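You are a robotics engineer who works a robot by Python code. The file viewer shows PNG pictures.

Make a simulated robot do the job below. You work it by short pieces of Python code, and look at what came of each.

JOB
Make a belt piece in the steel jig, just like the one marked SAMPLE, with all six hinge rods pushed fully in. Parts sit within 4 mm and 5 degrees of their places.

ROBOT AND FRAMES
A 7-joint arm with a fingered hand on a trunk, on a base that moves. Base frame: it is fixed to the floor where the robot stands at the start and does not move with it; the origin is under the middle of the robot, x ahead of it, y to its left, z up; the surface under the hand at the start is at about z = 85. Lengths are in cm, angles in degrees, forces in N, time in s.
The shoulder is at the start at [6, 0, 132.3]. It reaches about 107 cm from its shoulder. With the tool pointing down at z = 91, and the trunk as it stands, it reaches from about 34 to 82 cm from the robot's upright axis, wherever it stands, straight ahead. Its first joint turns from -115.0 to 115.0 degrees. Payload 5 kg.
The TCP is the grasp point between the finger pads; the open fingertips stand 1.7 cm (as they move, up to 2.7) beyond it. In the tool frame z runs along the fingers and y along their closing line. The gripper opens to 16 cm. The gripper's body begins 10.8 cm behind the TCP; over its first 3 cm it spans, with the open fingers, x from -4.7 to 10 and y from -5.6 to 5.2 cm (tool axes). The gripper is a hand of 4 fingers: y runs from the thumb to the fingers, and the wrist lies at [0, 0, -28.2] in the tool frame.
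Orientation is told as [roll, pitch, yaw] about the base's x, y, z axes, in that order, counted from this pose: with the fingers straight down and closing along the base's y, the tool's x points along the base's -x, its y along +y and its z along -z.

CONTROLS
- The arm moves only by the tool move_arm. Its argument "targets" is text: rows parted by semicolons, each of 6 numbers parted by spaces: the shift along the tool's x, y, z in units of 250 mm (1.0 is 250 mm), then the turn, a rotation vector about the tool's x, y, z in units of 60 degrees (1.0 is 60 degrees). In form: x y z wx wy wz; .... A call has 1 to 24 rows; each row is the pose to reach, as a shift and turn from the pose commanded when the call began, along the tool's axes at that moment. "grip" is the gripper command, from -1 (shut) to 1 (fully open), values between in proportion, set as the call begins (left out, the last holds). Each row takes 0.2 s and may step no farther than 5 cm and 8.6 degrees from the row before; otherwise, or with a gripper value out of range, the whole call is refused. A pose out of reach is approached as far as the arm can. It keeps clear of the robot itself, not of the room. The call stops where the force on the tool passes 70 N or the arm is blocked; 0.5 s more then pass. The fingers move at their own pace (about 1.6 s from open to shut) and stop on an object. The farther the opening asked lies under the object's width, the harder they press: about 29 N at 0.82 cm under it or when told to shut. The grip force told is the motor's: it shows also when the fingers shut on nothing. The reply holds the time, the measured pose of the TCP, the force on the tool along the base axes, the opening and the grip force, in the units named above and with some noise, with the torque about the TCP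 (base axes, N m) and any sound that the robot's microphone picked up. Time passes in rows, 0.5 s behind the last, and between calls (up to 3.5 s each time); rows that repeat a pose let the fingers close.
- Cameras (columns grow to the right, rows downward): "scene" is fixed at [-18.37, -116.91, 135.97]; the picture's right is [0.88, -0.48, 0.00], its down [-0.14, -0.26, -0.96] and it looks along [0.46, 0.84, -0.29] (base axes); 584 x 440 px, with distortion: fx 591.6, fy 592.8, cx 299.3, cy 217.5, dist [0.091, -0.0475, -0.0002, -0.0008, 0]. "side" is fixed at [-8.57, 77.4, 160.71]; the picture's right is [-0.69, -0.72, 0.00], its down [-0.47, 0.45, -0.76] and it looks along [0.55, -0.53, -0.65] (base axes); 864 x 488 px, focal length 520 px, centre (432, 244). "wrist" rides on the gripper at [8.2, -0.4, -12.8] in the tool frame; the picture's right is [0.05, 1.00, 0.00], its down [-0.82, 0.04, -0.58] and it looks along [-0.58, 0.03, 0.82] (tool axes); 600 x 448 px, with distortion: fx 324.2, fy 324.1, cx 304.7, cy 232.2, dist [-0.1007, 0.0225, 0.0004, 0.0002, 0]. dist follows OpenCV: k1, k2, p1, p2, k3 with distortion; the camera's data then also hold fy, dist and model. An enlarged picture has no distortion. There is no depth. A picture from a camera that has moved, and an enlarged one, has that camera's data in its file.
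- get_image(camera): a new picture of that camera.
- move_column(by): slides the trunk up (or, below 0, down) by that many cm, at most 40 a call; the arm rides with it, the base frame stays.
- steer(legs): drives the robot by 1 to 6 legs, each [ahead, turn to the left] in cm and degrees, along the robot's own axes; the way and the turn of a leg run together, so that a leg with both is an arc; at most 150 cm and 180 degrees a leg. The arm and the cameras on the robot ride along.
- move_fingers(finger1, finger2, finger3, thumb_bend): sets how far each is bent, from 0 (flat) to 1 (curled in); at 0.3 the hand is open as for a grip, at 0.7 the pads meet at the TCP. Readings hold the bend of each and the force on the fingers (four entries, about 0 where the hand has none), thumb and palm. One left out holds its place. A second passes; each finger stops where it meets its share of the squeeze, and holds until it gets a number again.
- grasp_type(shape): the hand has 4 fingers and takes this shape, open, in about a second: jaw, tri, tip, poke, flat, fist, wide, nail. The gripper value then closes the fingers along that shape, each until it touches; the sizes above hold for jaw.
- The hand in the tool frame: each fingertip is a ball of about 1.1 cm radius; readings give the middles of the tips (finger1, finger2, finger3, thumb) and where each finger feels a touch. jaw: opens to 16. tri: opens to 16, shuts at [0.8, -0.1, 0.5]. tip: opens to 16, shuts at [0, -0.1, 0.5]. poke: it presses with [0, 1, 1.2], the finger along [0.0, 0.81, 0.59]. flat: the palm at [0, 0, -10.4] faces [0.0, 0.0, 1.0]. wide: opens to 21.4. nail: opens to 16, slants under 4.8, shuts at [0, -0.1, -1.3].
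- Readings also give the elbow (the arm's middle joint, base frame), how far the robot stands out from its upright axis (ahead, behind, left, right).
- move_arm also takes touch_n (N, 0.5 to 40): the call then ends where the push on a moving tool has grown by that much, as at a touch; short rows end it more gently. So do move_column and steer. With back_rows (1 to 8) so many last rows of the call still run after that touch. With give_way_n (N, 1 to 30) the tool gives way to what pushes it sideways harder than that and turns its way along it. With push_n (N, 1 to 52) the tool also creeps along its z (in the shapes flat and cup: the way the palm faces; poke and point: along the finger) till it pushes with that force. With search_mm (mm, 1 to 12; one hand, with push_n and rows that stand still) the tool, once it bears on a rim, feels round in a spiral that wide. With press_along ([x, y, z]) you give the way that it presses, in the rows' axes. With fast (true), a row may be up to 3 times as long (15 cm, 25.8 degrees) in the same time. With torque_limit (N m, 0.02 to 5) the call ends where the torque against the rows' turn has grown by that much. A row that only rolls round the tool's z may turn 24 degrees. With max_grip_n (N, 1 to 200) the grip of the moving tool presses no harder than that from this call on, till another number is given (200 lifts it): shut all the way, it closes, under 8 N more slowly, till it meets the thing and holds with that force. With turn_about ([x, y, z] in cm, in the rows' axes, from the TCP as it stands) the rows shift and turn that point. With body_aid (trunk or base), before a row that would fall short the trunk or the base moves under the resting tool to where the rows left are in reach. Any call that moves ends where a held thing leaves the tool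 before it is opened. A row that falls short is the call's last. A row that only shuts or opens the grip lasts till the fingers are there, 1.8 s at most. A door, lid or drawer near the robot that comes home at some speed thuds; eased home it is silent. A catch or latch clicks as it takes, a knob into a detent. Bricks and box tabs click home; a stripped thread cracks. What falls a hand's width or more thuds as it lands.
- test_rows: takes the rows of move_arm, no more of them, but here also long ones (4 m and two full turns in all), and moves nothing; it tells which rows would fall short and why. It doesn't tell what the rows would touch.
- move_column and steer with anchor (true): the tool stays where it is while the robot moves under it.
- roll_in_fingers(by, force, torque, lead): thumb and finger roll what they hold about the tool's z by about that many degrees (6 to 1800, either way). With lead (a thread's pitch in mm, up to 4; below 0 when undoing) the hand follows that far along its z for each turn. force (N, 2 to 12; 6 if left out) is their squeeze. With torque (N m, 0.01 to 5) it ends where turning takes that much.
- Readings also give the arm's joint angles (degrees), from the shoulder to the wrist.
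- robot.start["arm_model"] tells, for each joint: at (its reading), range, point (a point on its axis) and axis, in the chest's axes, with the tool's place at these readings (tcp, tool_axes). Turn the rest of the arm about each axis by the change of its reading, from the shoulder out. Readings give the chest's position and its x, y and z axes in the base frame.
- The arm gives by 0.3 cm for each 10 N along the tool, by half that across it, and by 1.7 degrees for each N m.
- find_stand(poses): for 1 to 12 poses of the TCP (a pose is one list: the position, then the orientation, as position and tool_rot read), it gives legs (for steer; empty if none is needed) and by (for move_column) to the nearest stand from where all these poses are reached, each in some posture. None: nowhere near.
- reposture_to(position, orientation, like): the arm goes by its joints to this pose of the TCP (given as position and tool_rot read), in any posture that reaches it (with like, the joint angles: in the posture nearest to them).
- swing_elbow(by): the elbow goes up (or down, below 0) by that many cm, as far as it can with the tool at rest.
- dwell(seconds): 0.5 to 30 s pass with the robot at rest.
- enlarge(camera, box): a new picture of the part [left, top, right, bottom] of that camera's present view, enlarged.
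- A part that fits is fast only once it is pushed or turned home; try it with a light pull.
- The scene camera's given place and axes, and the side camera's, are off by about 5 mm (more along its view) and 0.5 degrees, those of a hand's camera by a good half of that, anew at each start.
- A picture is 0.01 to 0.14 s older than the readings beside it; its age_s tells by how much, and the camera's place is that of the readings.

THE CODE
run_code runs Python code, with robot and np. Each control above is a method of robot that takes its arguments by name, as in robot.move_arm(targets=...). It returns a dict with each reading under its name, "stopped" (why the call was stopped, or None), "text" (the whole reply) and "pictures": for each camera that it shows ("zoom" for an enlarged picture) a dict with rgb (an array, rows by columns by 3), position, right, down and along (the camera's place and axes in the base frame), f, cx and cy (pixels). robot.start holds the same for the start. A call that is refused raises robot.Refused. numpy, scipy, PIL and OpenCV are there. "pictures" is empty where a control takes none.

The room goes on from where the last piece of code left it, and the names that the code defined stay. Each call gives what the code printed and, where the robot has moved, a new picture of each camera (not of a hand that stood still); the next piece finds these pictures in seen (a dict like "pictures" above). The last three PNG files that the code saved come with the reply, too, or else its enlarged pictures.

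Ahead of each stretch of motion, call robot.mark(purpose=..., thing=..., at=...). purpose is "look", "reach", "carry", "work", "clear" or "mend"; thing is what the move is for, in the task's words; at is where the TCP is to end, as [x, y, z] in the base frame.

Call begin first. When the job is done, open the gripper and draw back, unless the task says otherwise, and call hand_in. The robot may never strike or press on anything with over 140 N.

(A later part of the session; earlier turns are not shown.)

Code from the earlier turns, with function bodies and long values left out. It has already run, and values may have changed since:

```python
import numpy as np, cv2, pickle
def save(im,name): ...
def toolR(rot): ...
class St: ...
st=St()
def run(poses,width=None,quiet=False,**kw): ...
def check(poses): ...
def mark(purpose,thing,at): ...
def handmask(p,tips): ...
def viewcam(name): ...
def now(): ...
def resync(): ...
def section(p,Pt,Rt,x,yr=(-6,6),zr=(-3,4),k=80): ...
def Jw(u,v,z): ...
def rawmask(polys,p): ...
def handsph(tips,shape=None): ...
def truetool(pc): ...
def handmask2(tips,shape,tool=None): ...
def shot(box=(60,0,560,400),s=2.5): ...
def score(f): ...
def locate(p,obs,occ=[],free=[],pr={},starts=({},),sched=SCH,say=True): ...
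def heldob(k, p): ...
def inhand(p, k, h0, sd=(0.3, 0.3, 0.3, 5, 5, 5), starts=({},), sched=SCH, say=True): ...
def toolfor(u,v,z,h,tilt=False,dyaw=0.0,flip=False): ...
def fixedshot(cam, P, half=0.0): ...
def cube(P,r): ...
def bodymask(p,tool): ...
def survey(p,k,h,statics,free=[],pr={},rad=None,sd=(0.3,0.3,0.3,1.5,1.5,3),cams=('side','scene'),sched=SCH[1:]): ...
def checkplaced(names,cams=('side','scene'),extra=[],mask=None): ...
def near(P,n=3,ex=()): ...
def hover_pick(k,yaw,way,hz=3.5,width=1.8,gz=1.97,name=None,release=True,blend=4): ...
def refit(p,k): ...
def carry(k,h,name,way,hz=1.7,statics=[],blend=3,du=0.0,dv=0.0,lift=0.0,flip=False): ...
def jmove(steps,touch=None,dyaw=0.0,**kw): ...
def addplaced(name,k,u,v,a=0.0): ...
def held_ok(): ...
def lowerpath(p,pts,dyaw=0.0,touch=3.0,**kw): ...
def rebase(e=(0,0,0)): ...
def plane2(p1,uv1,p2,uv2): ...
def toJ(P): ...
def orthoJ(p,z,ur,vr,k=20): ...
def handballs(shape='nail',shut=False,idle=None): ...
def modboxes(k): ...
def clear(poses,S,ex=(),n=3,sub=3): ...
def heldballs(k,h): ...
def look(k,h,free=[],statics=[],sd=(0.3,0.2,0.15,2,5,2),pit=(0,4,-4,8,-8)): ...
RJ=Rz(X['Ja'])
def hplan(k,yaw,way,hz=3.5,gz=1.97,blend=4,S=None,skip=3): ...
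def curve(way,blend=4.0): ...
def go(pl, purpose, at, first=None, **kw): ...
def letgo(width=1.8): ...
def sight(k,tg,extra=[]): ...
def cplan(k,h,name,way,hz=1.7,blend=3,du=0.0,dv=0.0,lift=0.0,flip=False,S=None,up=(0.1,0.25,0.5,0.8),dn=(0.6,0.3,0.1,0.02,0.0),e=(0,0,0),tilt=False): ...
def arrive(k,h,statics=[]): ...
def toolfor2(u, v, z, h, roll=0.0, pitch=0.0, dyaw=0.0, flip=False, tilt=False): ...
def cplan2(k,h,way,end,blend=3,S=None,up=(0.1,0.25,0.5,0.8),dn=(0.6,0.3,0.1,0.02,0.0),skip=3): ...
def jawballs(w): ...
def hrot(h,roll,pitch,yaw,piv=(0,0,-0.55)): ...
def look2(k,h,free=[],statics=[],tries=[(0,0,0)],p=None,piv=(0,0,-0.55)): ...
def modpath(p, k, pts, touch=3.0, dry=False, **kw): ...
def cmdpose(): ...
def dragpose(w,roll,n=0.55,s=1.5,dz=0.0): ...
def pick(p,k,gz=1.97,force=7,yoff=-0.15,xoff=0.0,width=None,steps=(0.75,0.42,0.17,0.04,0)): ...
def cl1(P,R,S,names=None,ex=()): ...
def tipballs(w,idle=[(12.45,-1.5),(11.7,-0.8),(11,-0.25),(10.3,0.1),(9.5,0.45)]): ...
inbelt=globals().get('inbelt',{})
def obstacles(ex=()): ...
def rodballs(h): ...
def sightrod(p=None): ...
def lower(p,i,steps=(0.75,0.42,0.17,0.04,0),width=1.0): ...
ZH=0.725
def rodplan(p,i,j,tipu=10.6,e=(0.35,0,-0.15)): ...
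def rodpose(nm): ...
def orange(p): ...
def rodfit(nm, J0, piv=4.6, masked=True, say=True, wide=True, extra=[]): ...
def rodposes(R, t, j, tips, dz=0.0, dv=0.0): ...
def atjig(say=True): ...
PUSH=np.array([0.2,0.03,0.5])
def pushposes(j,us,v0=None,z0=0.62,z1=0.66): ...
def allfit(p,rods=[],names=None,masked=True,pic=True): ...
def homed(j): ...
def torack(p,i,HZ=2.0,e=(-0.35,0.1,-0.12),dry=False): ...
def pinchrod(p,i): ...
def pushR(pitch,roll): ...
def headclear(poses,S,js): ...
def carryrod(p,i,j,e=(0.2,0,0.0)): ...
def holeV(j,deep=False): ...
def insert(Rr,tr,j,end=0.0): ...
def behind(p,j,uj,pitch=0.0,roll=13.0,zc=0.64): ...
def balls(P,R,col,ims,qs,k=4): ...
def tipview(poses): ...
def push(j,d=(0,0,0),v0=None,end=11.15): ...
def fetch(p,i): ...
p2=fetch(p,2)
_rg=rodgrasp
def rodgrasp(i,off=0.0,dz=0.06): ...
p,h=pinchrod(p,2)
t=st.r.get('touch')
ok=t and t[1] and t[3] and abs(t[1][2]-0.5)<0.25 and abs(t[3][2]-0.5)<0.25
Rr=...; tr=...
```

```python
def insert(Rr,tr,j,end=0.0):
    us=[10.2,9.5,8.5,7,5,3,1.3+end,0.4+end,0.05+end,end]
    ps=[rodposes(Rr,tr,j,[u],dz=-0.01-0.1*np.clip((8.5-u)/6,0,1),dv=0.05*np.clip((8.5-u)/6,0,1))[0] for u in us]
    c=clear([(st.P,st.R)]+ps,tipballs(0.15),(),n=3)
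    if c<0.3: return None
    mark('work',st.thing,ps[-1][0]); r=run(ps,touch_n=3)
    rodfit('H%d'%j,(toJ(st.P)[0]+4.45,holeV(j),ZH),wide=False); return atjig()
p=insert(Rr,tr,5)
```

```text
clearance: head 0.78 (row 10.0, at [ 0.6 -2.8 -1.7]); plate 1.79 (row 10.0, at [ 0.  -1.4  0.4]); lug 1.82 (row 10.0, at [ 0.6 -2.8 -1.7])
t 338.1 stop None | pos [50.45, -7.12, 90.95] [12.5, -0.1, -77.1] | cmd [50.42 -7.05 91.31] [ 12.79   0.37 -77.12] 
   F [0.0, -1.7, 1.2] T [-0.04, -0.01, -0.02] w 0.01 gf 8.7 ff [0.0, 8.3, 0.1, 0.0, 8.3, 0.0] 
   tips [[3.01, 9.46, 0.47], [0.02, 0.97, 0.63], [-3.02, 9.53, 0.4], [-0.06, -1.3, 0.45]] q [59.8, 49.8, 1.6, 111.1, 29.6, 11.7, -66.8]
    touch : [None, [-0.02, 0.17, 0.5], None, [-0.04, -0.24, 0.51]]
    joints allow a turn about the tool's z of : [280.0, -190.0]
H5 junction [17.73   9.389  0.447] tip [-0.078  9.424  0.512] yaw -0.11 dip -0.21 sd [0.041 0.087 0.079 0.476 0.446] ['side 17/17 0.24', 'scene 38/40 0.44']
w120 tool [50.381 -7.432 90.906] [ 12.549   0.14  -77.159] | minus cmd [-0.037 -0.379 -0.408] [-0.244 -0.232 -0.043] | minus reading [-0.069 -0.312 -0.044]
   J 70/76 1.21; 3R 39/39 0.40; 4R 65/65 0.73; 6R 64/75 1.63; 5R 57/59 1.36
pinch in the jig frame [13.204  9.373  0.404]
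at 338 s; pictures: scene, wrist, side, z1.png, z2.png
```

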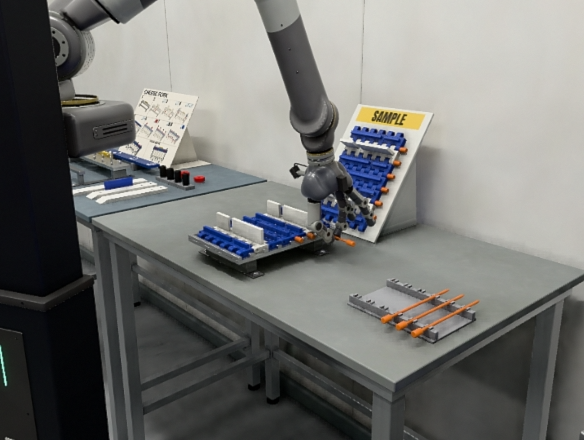

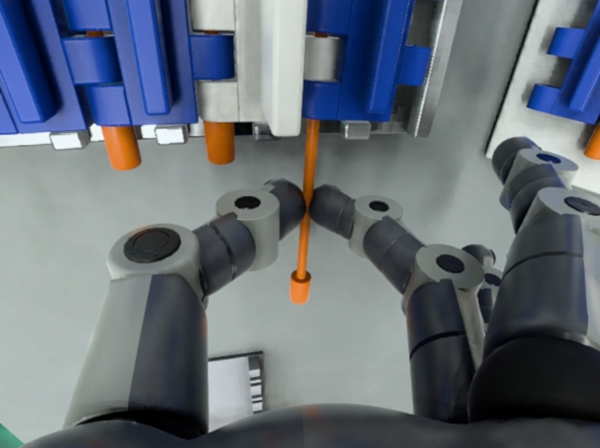

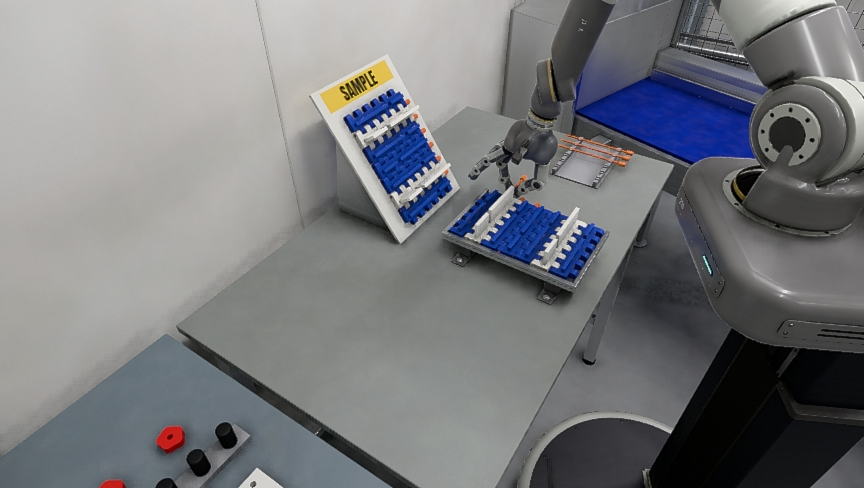

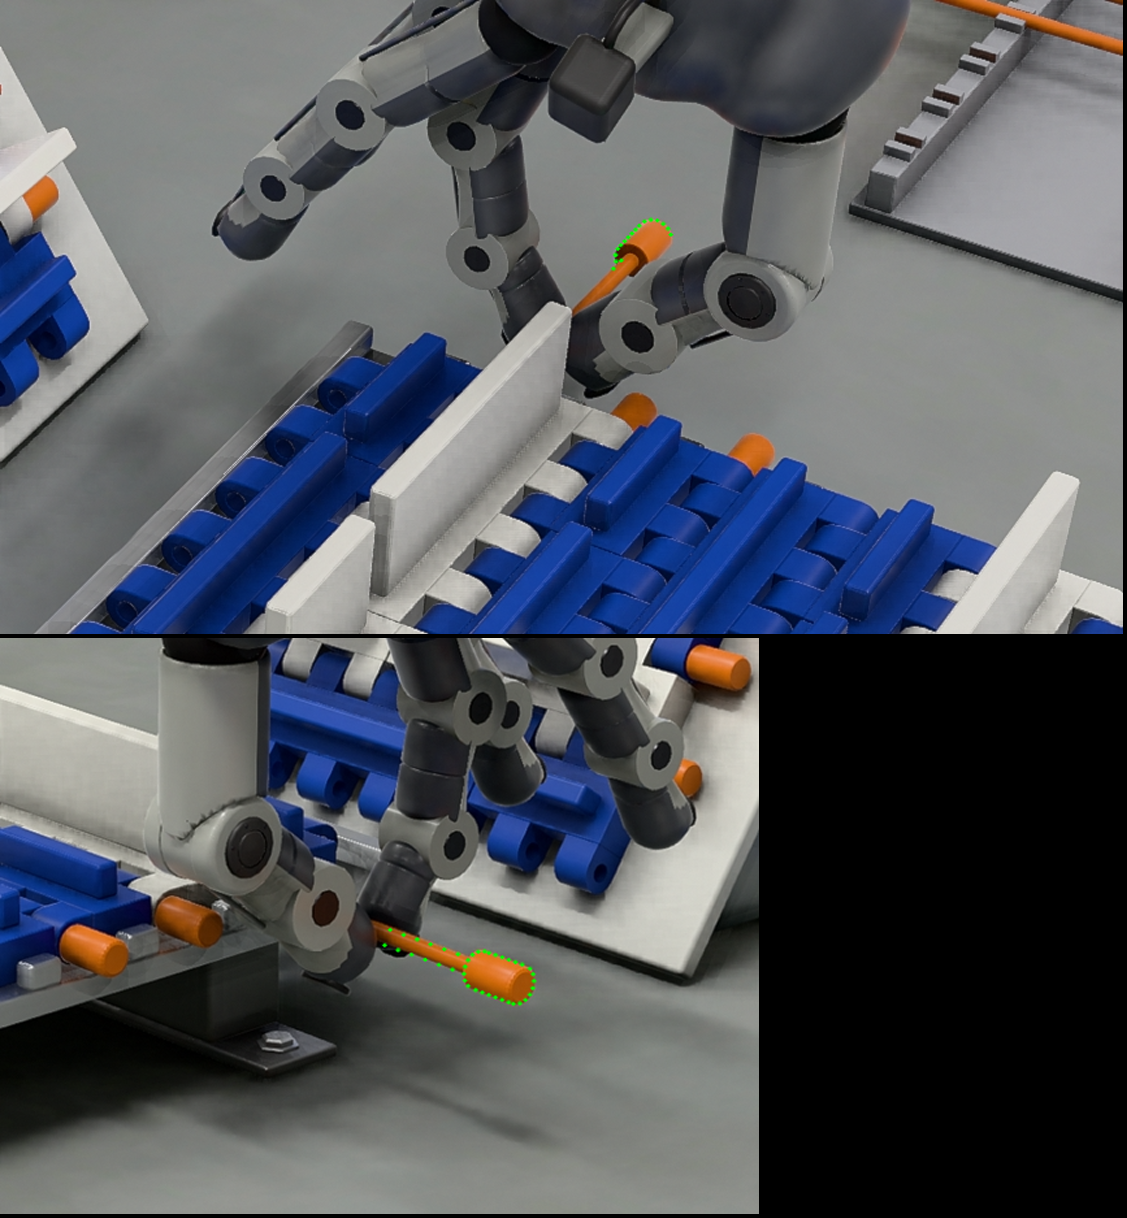

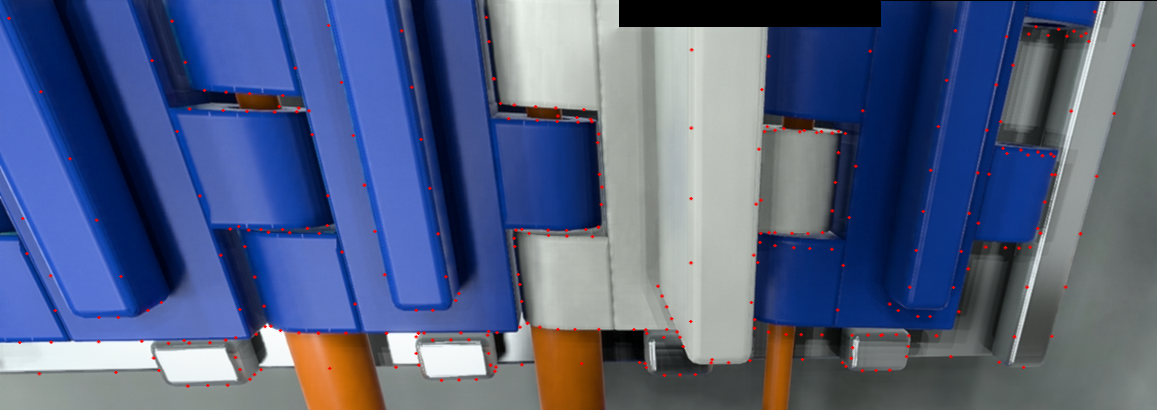

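```python
r=behind(p,5,17.73,pitch=12,roll=0,zc=0.74)
if r: tipview([(st.P,st.R),(np.array(r['position'])+[-0.17,-0.15,-0.03],toolR(r['tool_rot']))])
```

```text
clearance: head 0.89 (row 0.0, at [ 0.6 -4.  -1.7]); lug 1.95 (row 0.0, at [ 0.6 -4.  -1.7]); plate 2.08 (row 0.0, at [ 0.6 -4.  -1.7])
8 rows: every row is in reach
t 341.0 stop None | pos [52.59, -15.15, 91.07] [-0.3, 12.0, -77.4] | cmd [ 52.24 -15.34  91.18] [  0.    12.   -77.25] 
   F [0.0, -0.2, 0.1] T [0.0, 0.04, -0.03] w 2.28 gf 0.1 ff [0.0, 0.0, 0.0, 0.1, 0.1, 0.0] 
   tips [[2.99, 12.51, -1.55], [-0.03, 2.12, 0.57], [-2.99, 12.42, -1.44], [-0.06, -2.5, 0.35]] q [58.6, 61.3, -11.2, 83.0, 11.8, 55.1, -72.6]
    joints allow a turn about the tool's z of : [290.0, -140.0]
H5 junction [17.465  9.385  0.615] tip [-0.343  9.438  0.693] yaw -0.17 dip -0.25 sd [0.132 0.086 0.056 0.427 0.449] ['side 38/40 0.29', 'scene 19/19 0.60']
push point by reading [21.23   9.623  0.595] by command [21.23   9.438  0.74 ]
at 341 s; pictures: scene, wrist, side, z1.png, z2.png, z3.png
```

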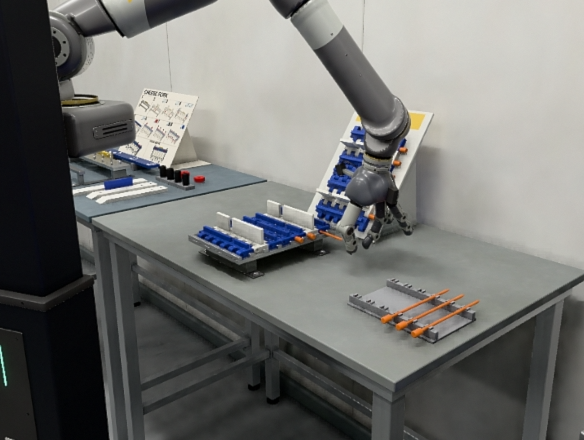

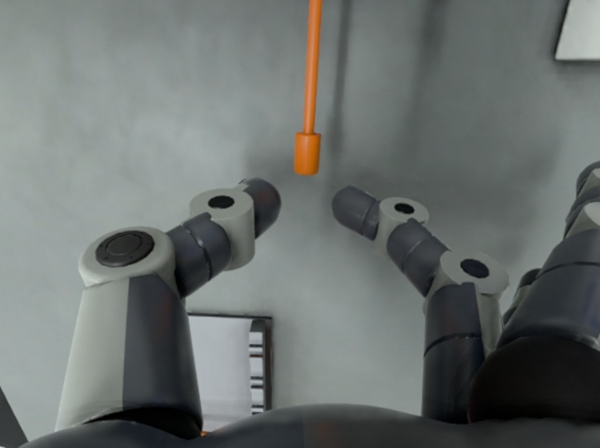

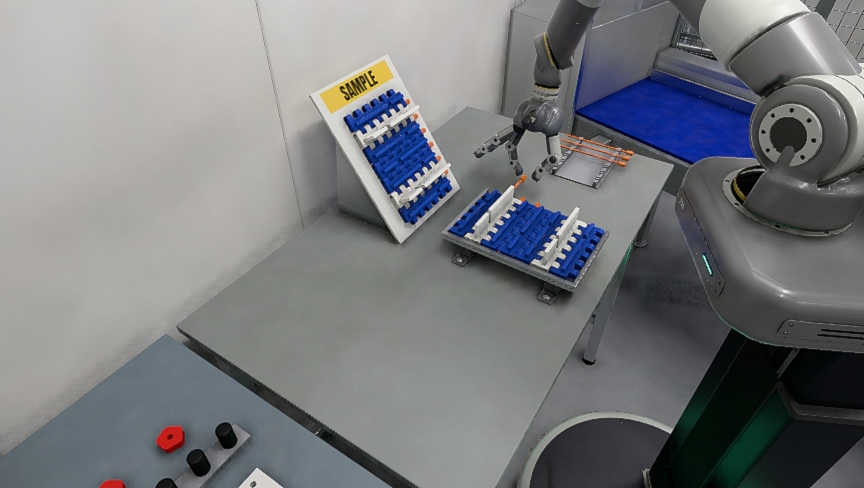

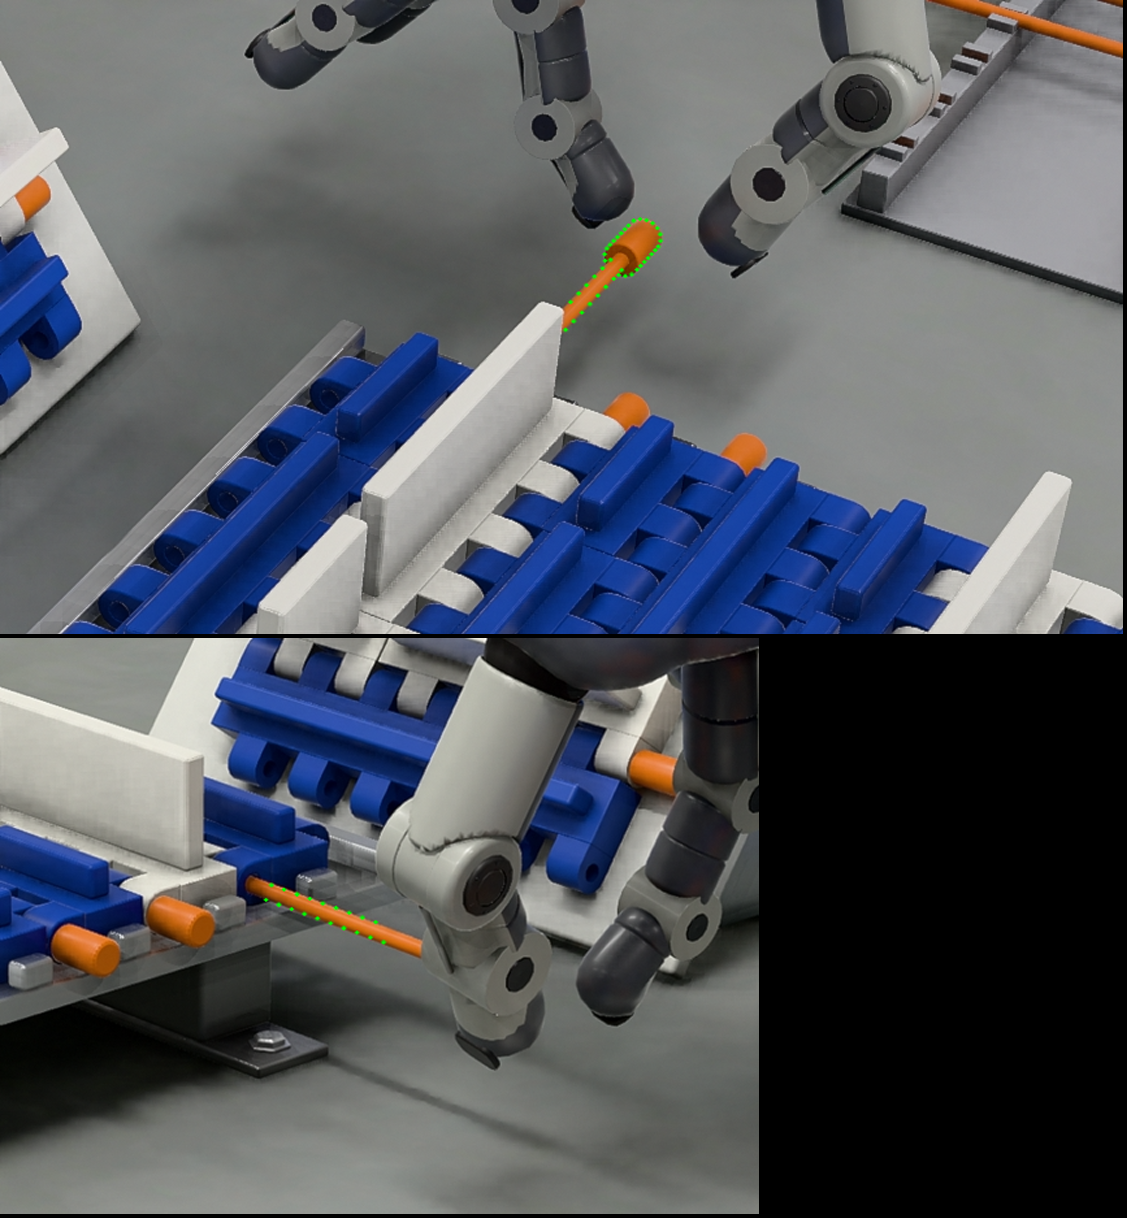

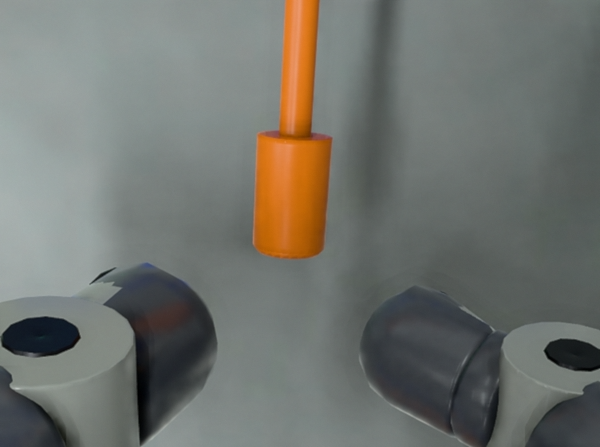

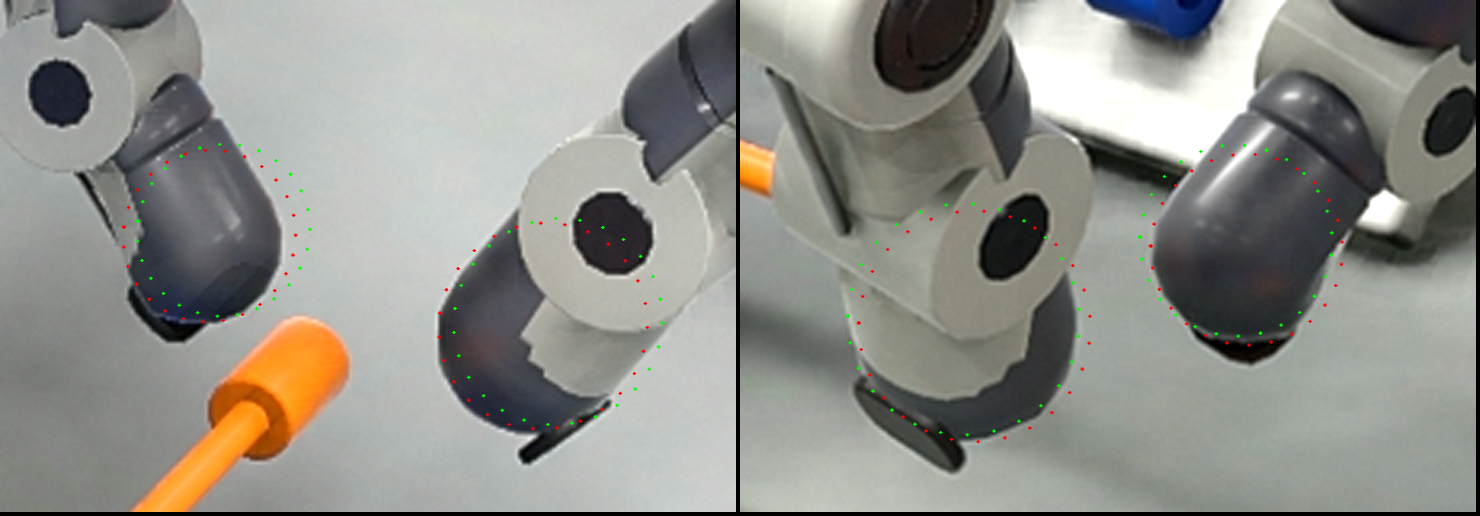

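```python
p=push(5,d=(0.0,0.03,-0.15),v0=9.44)
```

```text
clearance: head 0.50 (row 10.0, at [ 0.  -2.1 -0.4]); plate 0.68 (row 10.0, at [ 0.  -1.5  0.4]); lug 0.75 (row 10.0, at [ 0.  -1.5  0.4])
15 rows: every row is in reach
t 346.9 stop None | pos [50.47, -5.44, 91.16] [-0.2, 11.9, -77.4] | cmd [50.07 -5.5  91.1 ] [  0.    12.   -77.25] 
   F [0.6, -1.2, 0.0] T [-0.02, 0.0, 0.02] w 0.46 gf 0.0 ff [0.0, 0.5, 0.0, 0.0, 0.7, 0.0] 
   tips [[2.99, 12.51, -1.55], [-0.04, 1.22, 0.6], [-2.98, 12.39, -1.56], [-0.04, -1.56, 0.35]] q [51.5, 55.5, -8.9, 96.3, 17.1, 44.8, -66.0]
    touch : [None, [0.67, 0.52, 0.74], None, [0.67, -0.58, 0.64]]
    joints allow a turn about the tool's z of : [290.0, -160.0]
pinch in the jig frame [11.231  9.511  0.585]
  0L(0.02,-0.12,-0.2) 0R(-0.01,-0.09,-0.3) 1L(-0.00,-0.12,-0.8) 1R(0.05,0.00,0.1) 2L(0.06,-0.03,0.3) 2R(0.08,-0.01,0.2) 3L(-0.01,-0.08,0.4) 3R(-0.06,-0.05,0.2) 4L(-0.07,-0.08,0.1) 4R(-0.12,0.01,-0.3) 5L(-0.09,-0.09,0.2) 5R(-0.15,0.01,-0.0) 6L(-0.06,0.06,0.0) 6R(-0.14,0.07,-0.6)
   H3 junction [8.777 1.929 0.653] belt side 8.83 gap -0.05 ['side 13/13 0.88', 'scene 28/28 0.40', 'w121 19/19 0.60']
   H4 junction [8.745 5.68  0.648] belt side 8.81 gap -0.07 ['side 13/13 0.36', 'scene 26/26 0.24', 'w121 15/15 0.67']
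   H5 junction [8.773 9.621 0.67 ] belt side 8.81 gap -0.04 ['w121 20/20 0.40']
push point [11.224  9.636  0.61 ]
at 347 s; pictures: scene, wrist, side, z2.png, z1.png
```

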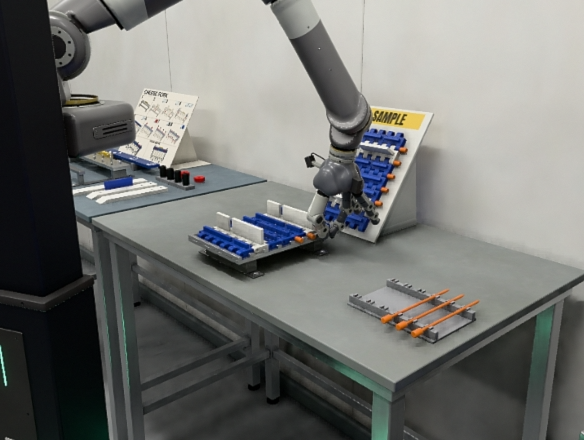

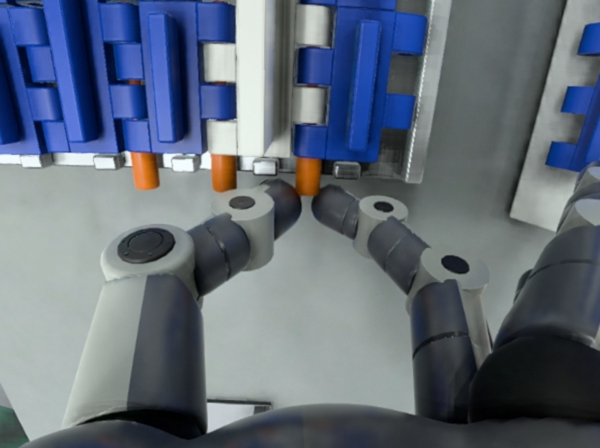

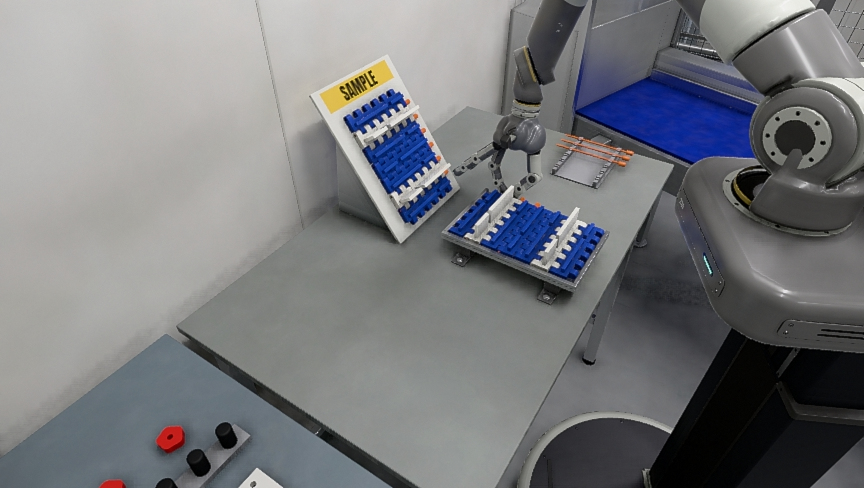

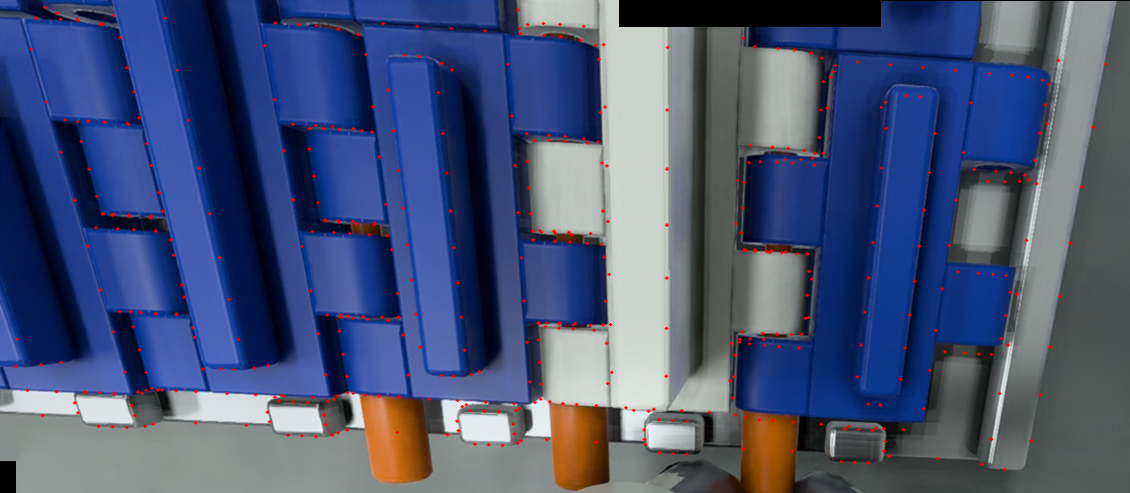

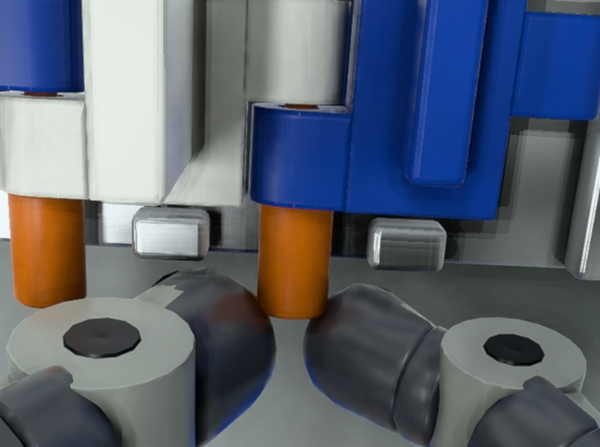

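```python
def fetch(p,i,e=(-0.3,0.25,0.15)):
    p2=torack(p,i,e=e)
    if p2 is None: return None
    Pg,Rg=rodgrasp(i); d=p2['tool'][0]-Pg; print('hover error',d@RJ)
    if np.hypot(d[0],d[1])>0.7 or abs(d[2]-2)>0.6: return p2
    r=lower(p2,i); p3=sightrod(); print('error in tool axes',(p3['tool'][0]-Pg)@Rg)
    z=robot.enlarge(camera='wrist',box=[210,140,410,290])['pictures']['zoom']; save(z['rgb'],'z2.png'); return p3
p2=fetch(p,3)
if p2: p=p2
```

```text
clearance: R3 0.43 (row 15.0, at [ 0.  -1.8  0.5]); R4 1.06 (row 15.0, at [0.  1.6 0.7]); rack post 1.16 (row 15.0, at [ 0.  -1.8  0.5]); rack bar 1.37 (row 15.0, at [ 0.  -1.8  0.5])
18 rows: every row is in reach
t 350.6 stop None | pos [45.94, -39.59, 89.75] [12.9, 0.2, -167.3] | cmd [ 45.92 -39.79  89.68] [  13.      0.   -167.24] 
   F [-0.5, -0.2, 0.0] T [0.0, -0.01, 0.01] w 1.08 gf 0.0 ff [0.1, 0.0, 0.1, 0.0, 0.1, 0.0] 
   tips [[2.99, 12.51, -1.55], [0.01, 1.62, 0.58], [-2.98, 12.39, -1.56], [-0.02, -1.78, 0.42]] q [55.8, 69.6, -37.9, 83.8, 43.0, 38.2, -6.9]
    joints allow a turn about the tool's z of : [200.0, -230.0]
w122 tool [ 45.493 -39.635  89.743] [  12.898    0.162 -167.324] | minus cmd [-0.126 -0.094 -0.092] [-0.102  0.162 -0.082] | minus reading [-0.447 -0.045 -0.007]
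   R3 70/70 0.40; R4 56/56 0.32; R5 38/38 0.24
hover error [ 0.064 -0.144  1.908]
t 352.1 stop None | pos [46.1, -39.53, 87.78] [12.9, 0.2, -167.2] | cmd [ 45.62 -39.54  87.83] [  13.      0.   -167.24] 
   F [-0.7, 0.2, 0.8] T [-0.03, 0.0, -0.01] w 1.08 gf 0.1 ff [0.0, 0.0, 0.1, 0.0, 0.1, 0.1] 
   tips [[2.99, 12.51, -1.55], [0.01, 1.62, 0.58], [-2.98, 12.39, -1.56], [-0.02, -1.78, 0.42]] q [56.4, 71.5, -36.9, 82.6, 44.0, 36.9, -6.6]
    joints allow a turn about the tool's z of : [200.0, -230.0]
w123 tool [ 45.648 -39.516  87.872] [  12.938    0.128 -167.255] | minus cmd [0.029 0.026 0.038] [-0.062  0.128 -0.014] | minus reading [-0.452  0.014  0.092]
   R3 74/74 0.43; R4 60/60 0.43; R5 35/36 0.35
error in tool axes [ 0.034 -0.009 -0.041]
at 352 s; pictures: scene, wrist, side, z1.png, z2.png
```

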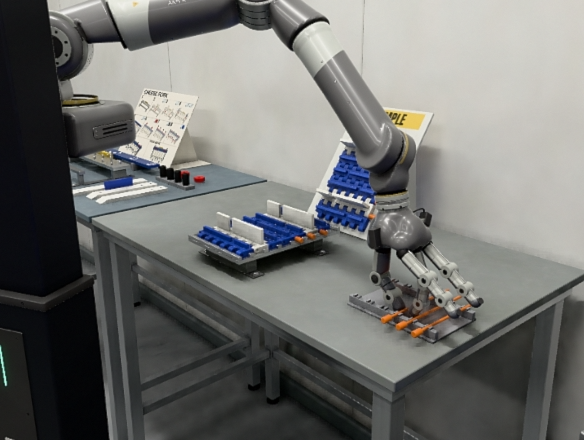

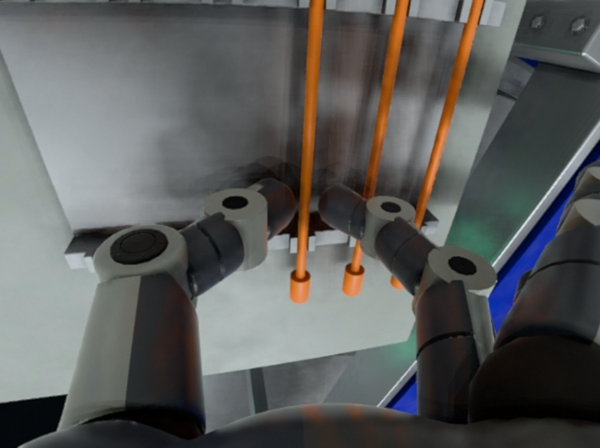

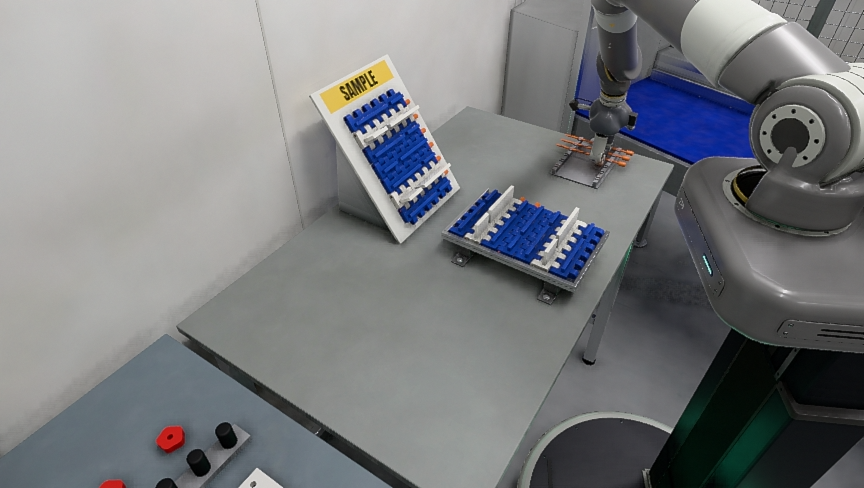

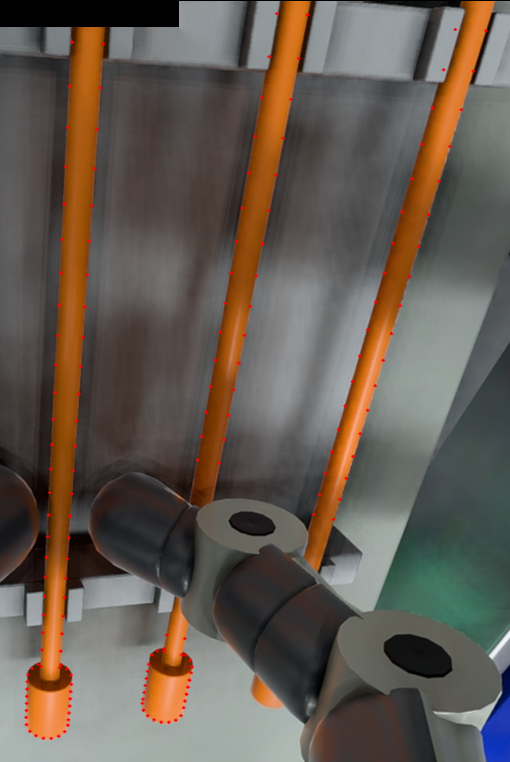

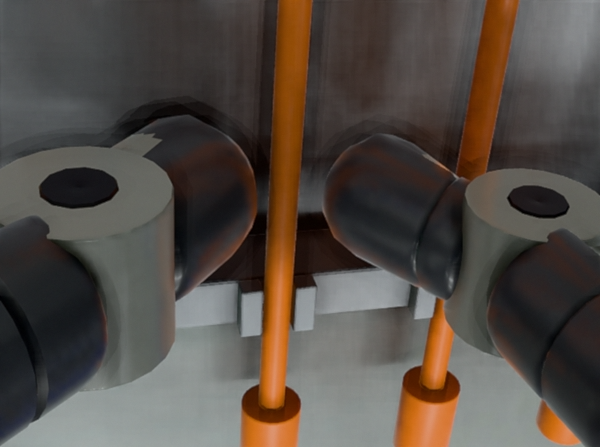

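```python
def held_ok():
    t=st.r.get('touch'); return bool(t and t[1] and t[3] and abs(t[1][2]-0.5)<0.28 and abs(t[3][2]-0.5)<0.28)
p,h=pinchrod(p,3)
if held_ok(): Rr,tr=carryrod(p,3,2,e=(0.22,0,-0.1))
```

```text
t 353.0 stop None | pos [46.12, -39.56, 87.76] [13.2, -0.1, -167.3] | cmd [ 45.62 -39.54  87.83] [  13.      0.   -167.24] 
   F [-0.2, -0.7, 0.5] T [-0.01, 0.02, -0.02] w 0.19 gf 9.2 ff [0.1, 3.3, 0.0, 0.0, 3.3, 0.0] 
   tips [[2.98, 12.45, -1.38], [-0.01, 1.05, 0.54], [-2.97, 12.29, -1.38], [0.0, -1.39, 0.37]] q [55.9, 71.7, -37.3, 82.6, 43.9, 36.7, -6.1]
    touch : [None, [-0.02, 0.2, 0.52], None, [-0.03, -0.28, 0.64]]
    joints allow a turn about the tool's z of : [200.0, -230.0]
w124 tool [ 45.762 -39.459  87.953] [  13.153   -0.15  -167.227] | minus cmd [0.143 0.083 0.119] [ 0.153 -0.15   0.014] | minus reading [-0.358  0.101  0.193]
   R3 67/67 0.42; R4 56/56 0.58; R5 35/37 0.40
error in tool axes [ 0.158 -0.021 -0.127]
w124 in hand [  4.324  -0.079  -0.483  -0.     -0.068 179.989] sd [0.097 0.014 0.088 0.1   0.918 0.097] 67 / 67 0.50 px
   clearance: rack post 1.53 (row 0.0, at [ 0.  -1.4  0.4]); rack bar 1.85 (row 0.0, at [ 0.  -1.4  0.4]); R4 1.97 (row 0.0, at [0.  1.2 0.6])
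   clearance: plate 0.84 (row 15.3, at [13.3 -0.1  0.5]); lug 1.17 (row 15.3, at [13.3 -0.1  0.5]); 2R 1.58 (row 15.3, at [13.3 -0.1  0.5])
19 rows: every row is in reach
t 356.9 stop None | pos [41.76, -20.43, 91.17] [13.3, -0.3, -77.2] | cmd [ 41.49 -20.34  91.3 ] [ 13.15  -0.15 -77.26] 
   F [0.7, 0.7, -0.3] T [0.03, 0.03, -0.03] w 0.22 gf 8.8 ff [0.0, 7.4, 0.1, 0.0, 7.2, 0.1] 
   tips [[3.01, 9.65, 0.45], [-0.01, 1.05, 0.54], [-2.97, 9.44, 0.53], [-0.04, -1.3, 0.44]] q [84.5, 48.9, 7.9, 114.3, 23.9, 11.4, -82.1]
    touch : [None, [-0.07, 0.16, 0.5], None, [0.0, -0.31, 0.46]]
    joints allow a turn about the tool's z of : [310.0, -170.0]
hole at V -1.93 z 0.72
H2 junction [28.698 -2.055  0.713] tip [10.892 -2.046  0.452] yaw -0.03 dip 0.84 sd [0.031 0.017 0.026 0.13  0.163] ['side 73/73 0.29', 'scene 47/47 0.24']
at 357 s; pictures: scene, wrist, side, z2.png, z1.png
```

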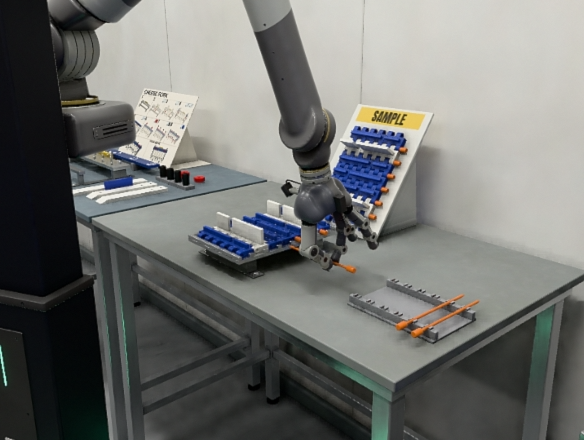

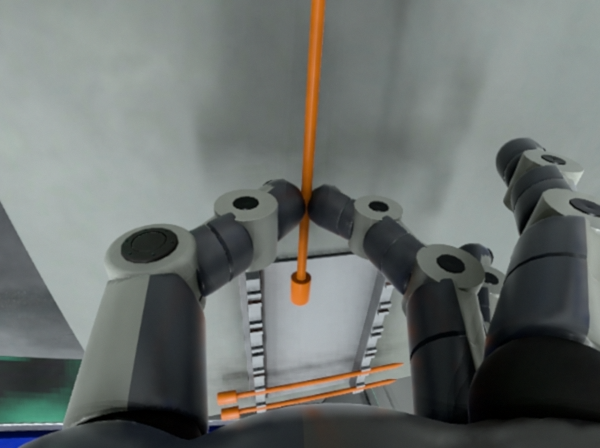

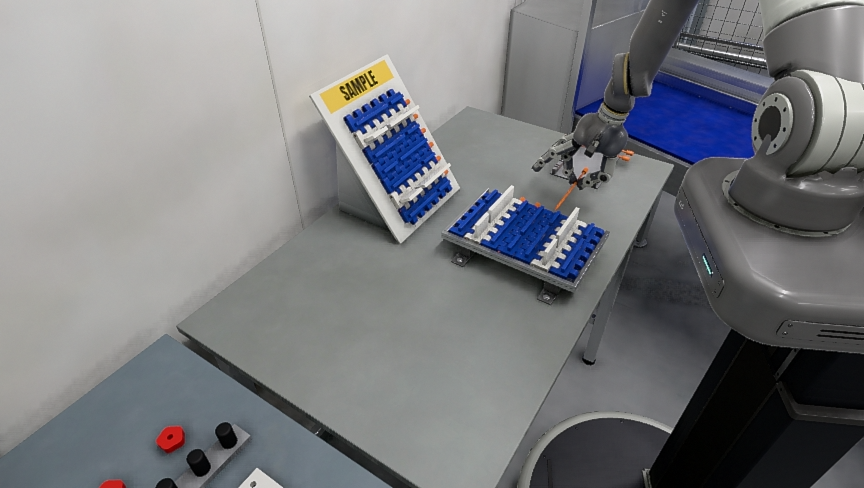

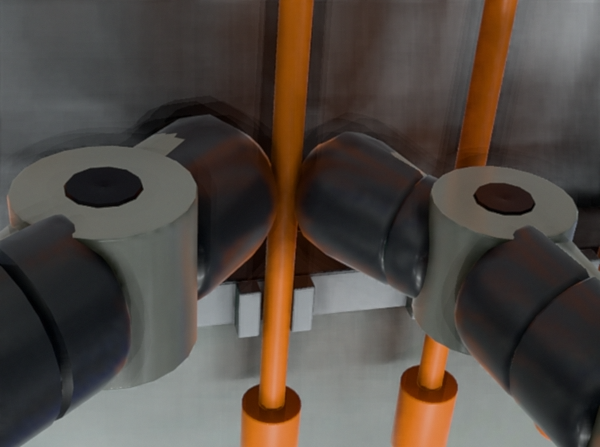

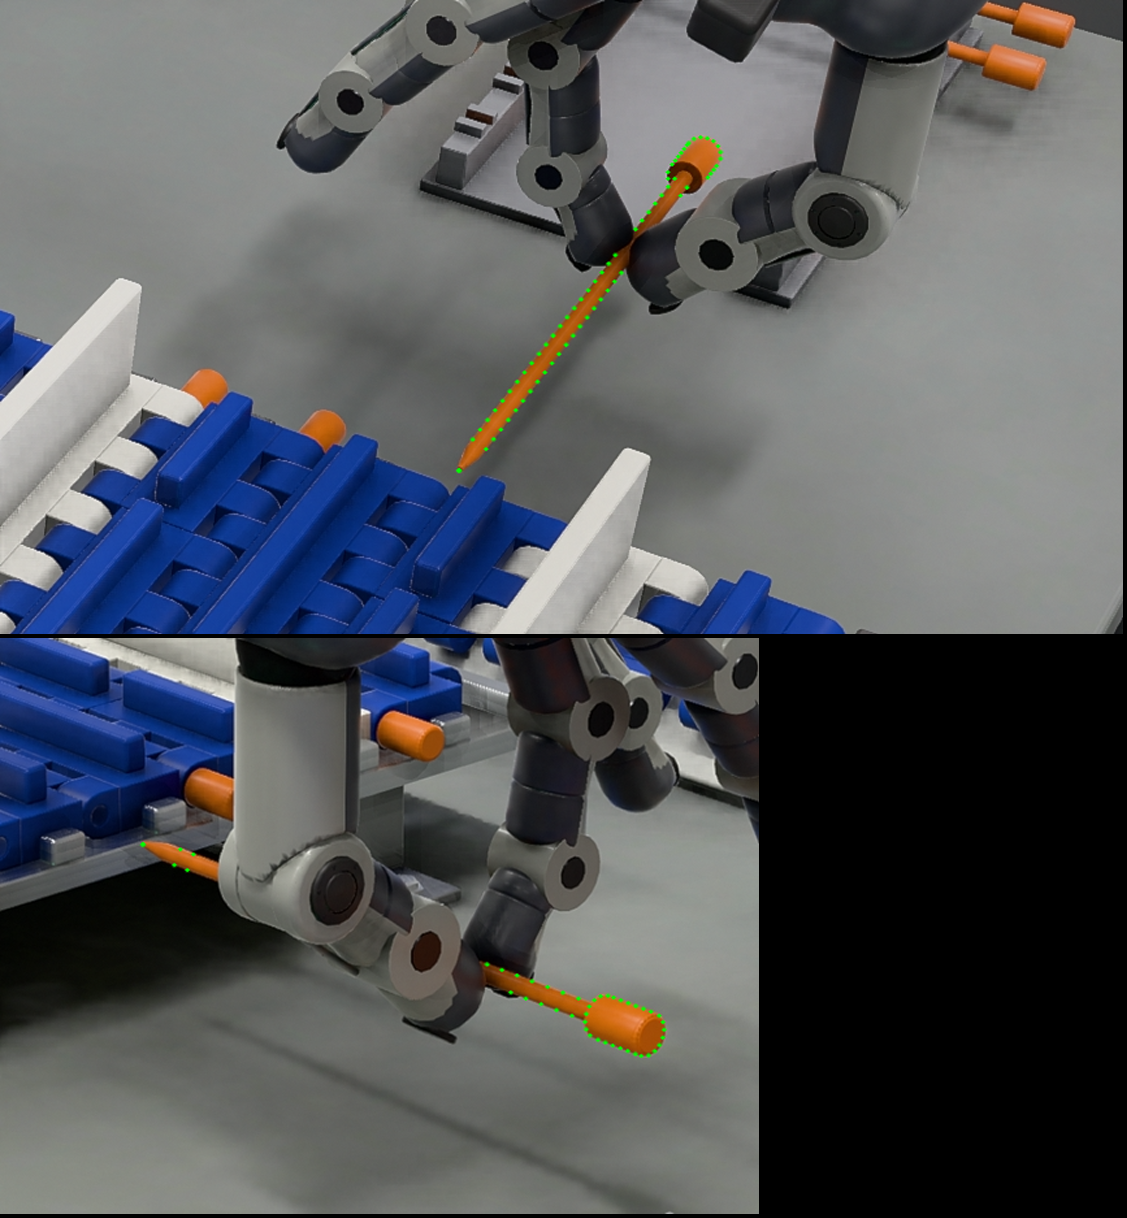

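```python
def insert(Rr,tr,j,end=0.0,z0=0.02,z1=-0.04):
    us=[10.2,9.5,8.5,7,5,3,1.3+end,0.4+end,0.05+end,end]
    ps=[rodposes(Rr,tr,j,[u],dz=z0+(z1-z0)*np.clip((8.5-u)/6,0,1),dv=0.02+0.05*np.clip((8.5-u)/6,0,1))[0] for u in us]
    c=clear([(st.P,st.R)]+ps,tipballs(0.15),(),n=3)
    if c<0.3 or not check(ps): return None
    mark('work',st.thing,ps[-1][0]); r=run(ps,touch_n=3)
    rodfit('H%d'%j,(toJ(st.P)[0]+4.45,holeV(j),ZH),wide=False); return atjig()
p=insert(Rr,tr,2,end=0.1)
```

```text
clearance: 5R 0.75 (row 10.0, at [ 3.6  9.  -2.2]); lug 1.09 (row 10.0, at [3.  9.5 0.4]); head 1.15 (row 8.7, at [3.  9.5 0.4])
10 rows: every row is in reach
t 361.7 stop None | pos [39.42, -9.85, 91.16] [13.2, 0.4, -77.2] | cmd [39.51 -9.78 91.24] [ 13.15   0.69 -77.23] 
   F [-0.5, 0.2, -0.7] T [0.0, 0.01, -0.02] w 0.22 gf 8.8 ff [0.0, 7.4, 0.0, 0.1, 7.4, 0.0] 
   tips [[3.01, 9.65, 0.45], [-0.01, 1.05, 0.54], [-2.97, 9.44, 0.53], [-0.04, -1.3, 0.44]] q [81.6, 46.2, 14.5, 127.1, 29.8, -1.9, -74.5]
    touch : [None, [-0.06, 0.14, 0.52], None, [0.06, -0.34, 0.52]]
    joints allow a turn about the tool's z of : [300.0, -290.0]
H2 junction [17.806 -1.961  0.493] tip [-0.003 -1.894  0.555] yaw -0.21 dip -0.20 sd [0.043 0.049 0.074 0.306 0.426] ['side 33/33 0.32', 'scene 39/39 0.41']
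w125 tool [ 39.324 -10.024  90.987] [ 13.254   0.454 -77.136] | minus cmd [-0.187 -0.24  -0.253] [ 0.101 -0.233  0.096] | minus reading [-0.096 -0.174 -0.173]
   J 97/105 0.78; 0R 36/36 2.02; 2R 65/65 0.72; 3R 67/67 0.48; 4R 70/70 0.59; 6R 5/5 0.28; 1R 59/64 0.69; 5R 37/38 0.47
pinch in the jig frame [13.29  -1.978  0.486]
at 362 s; pictures: scene, wrist, side, z1.png, z2.png
```

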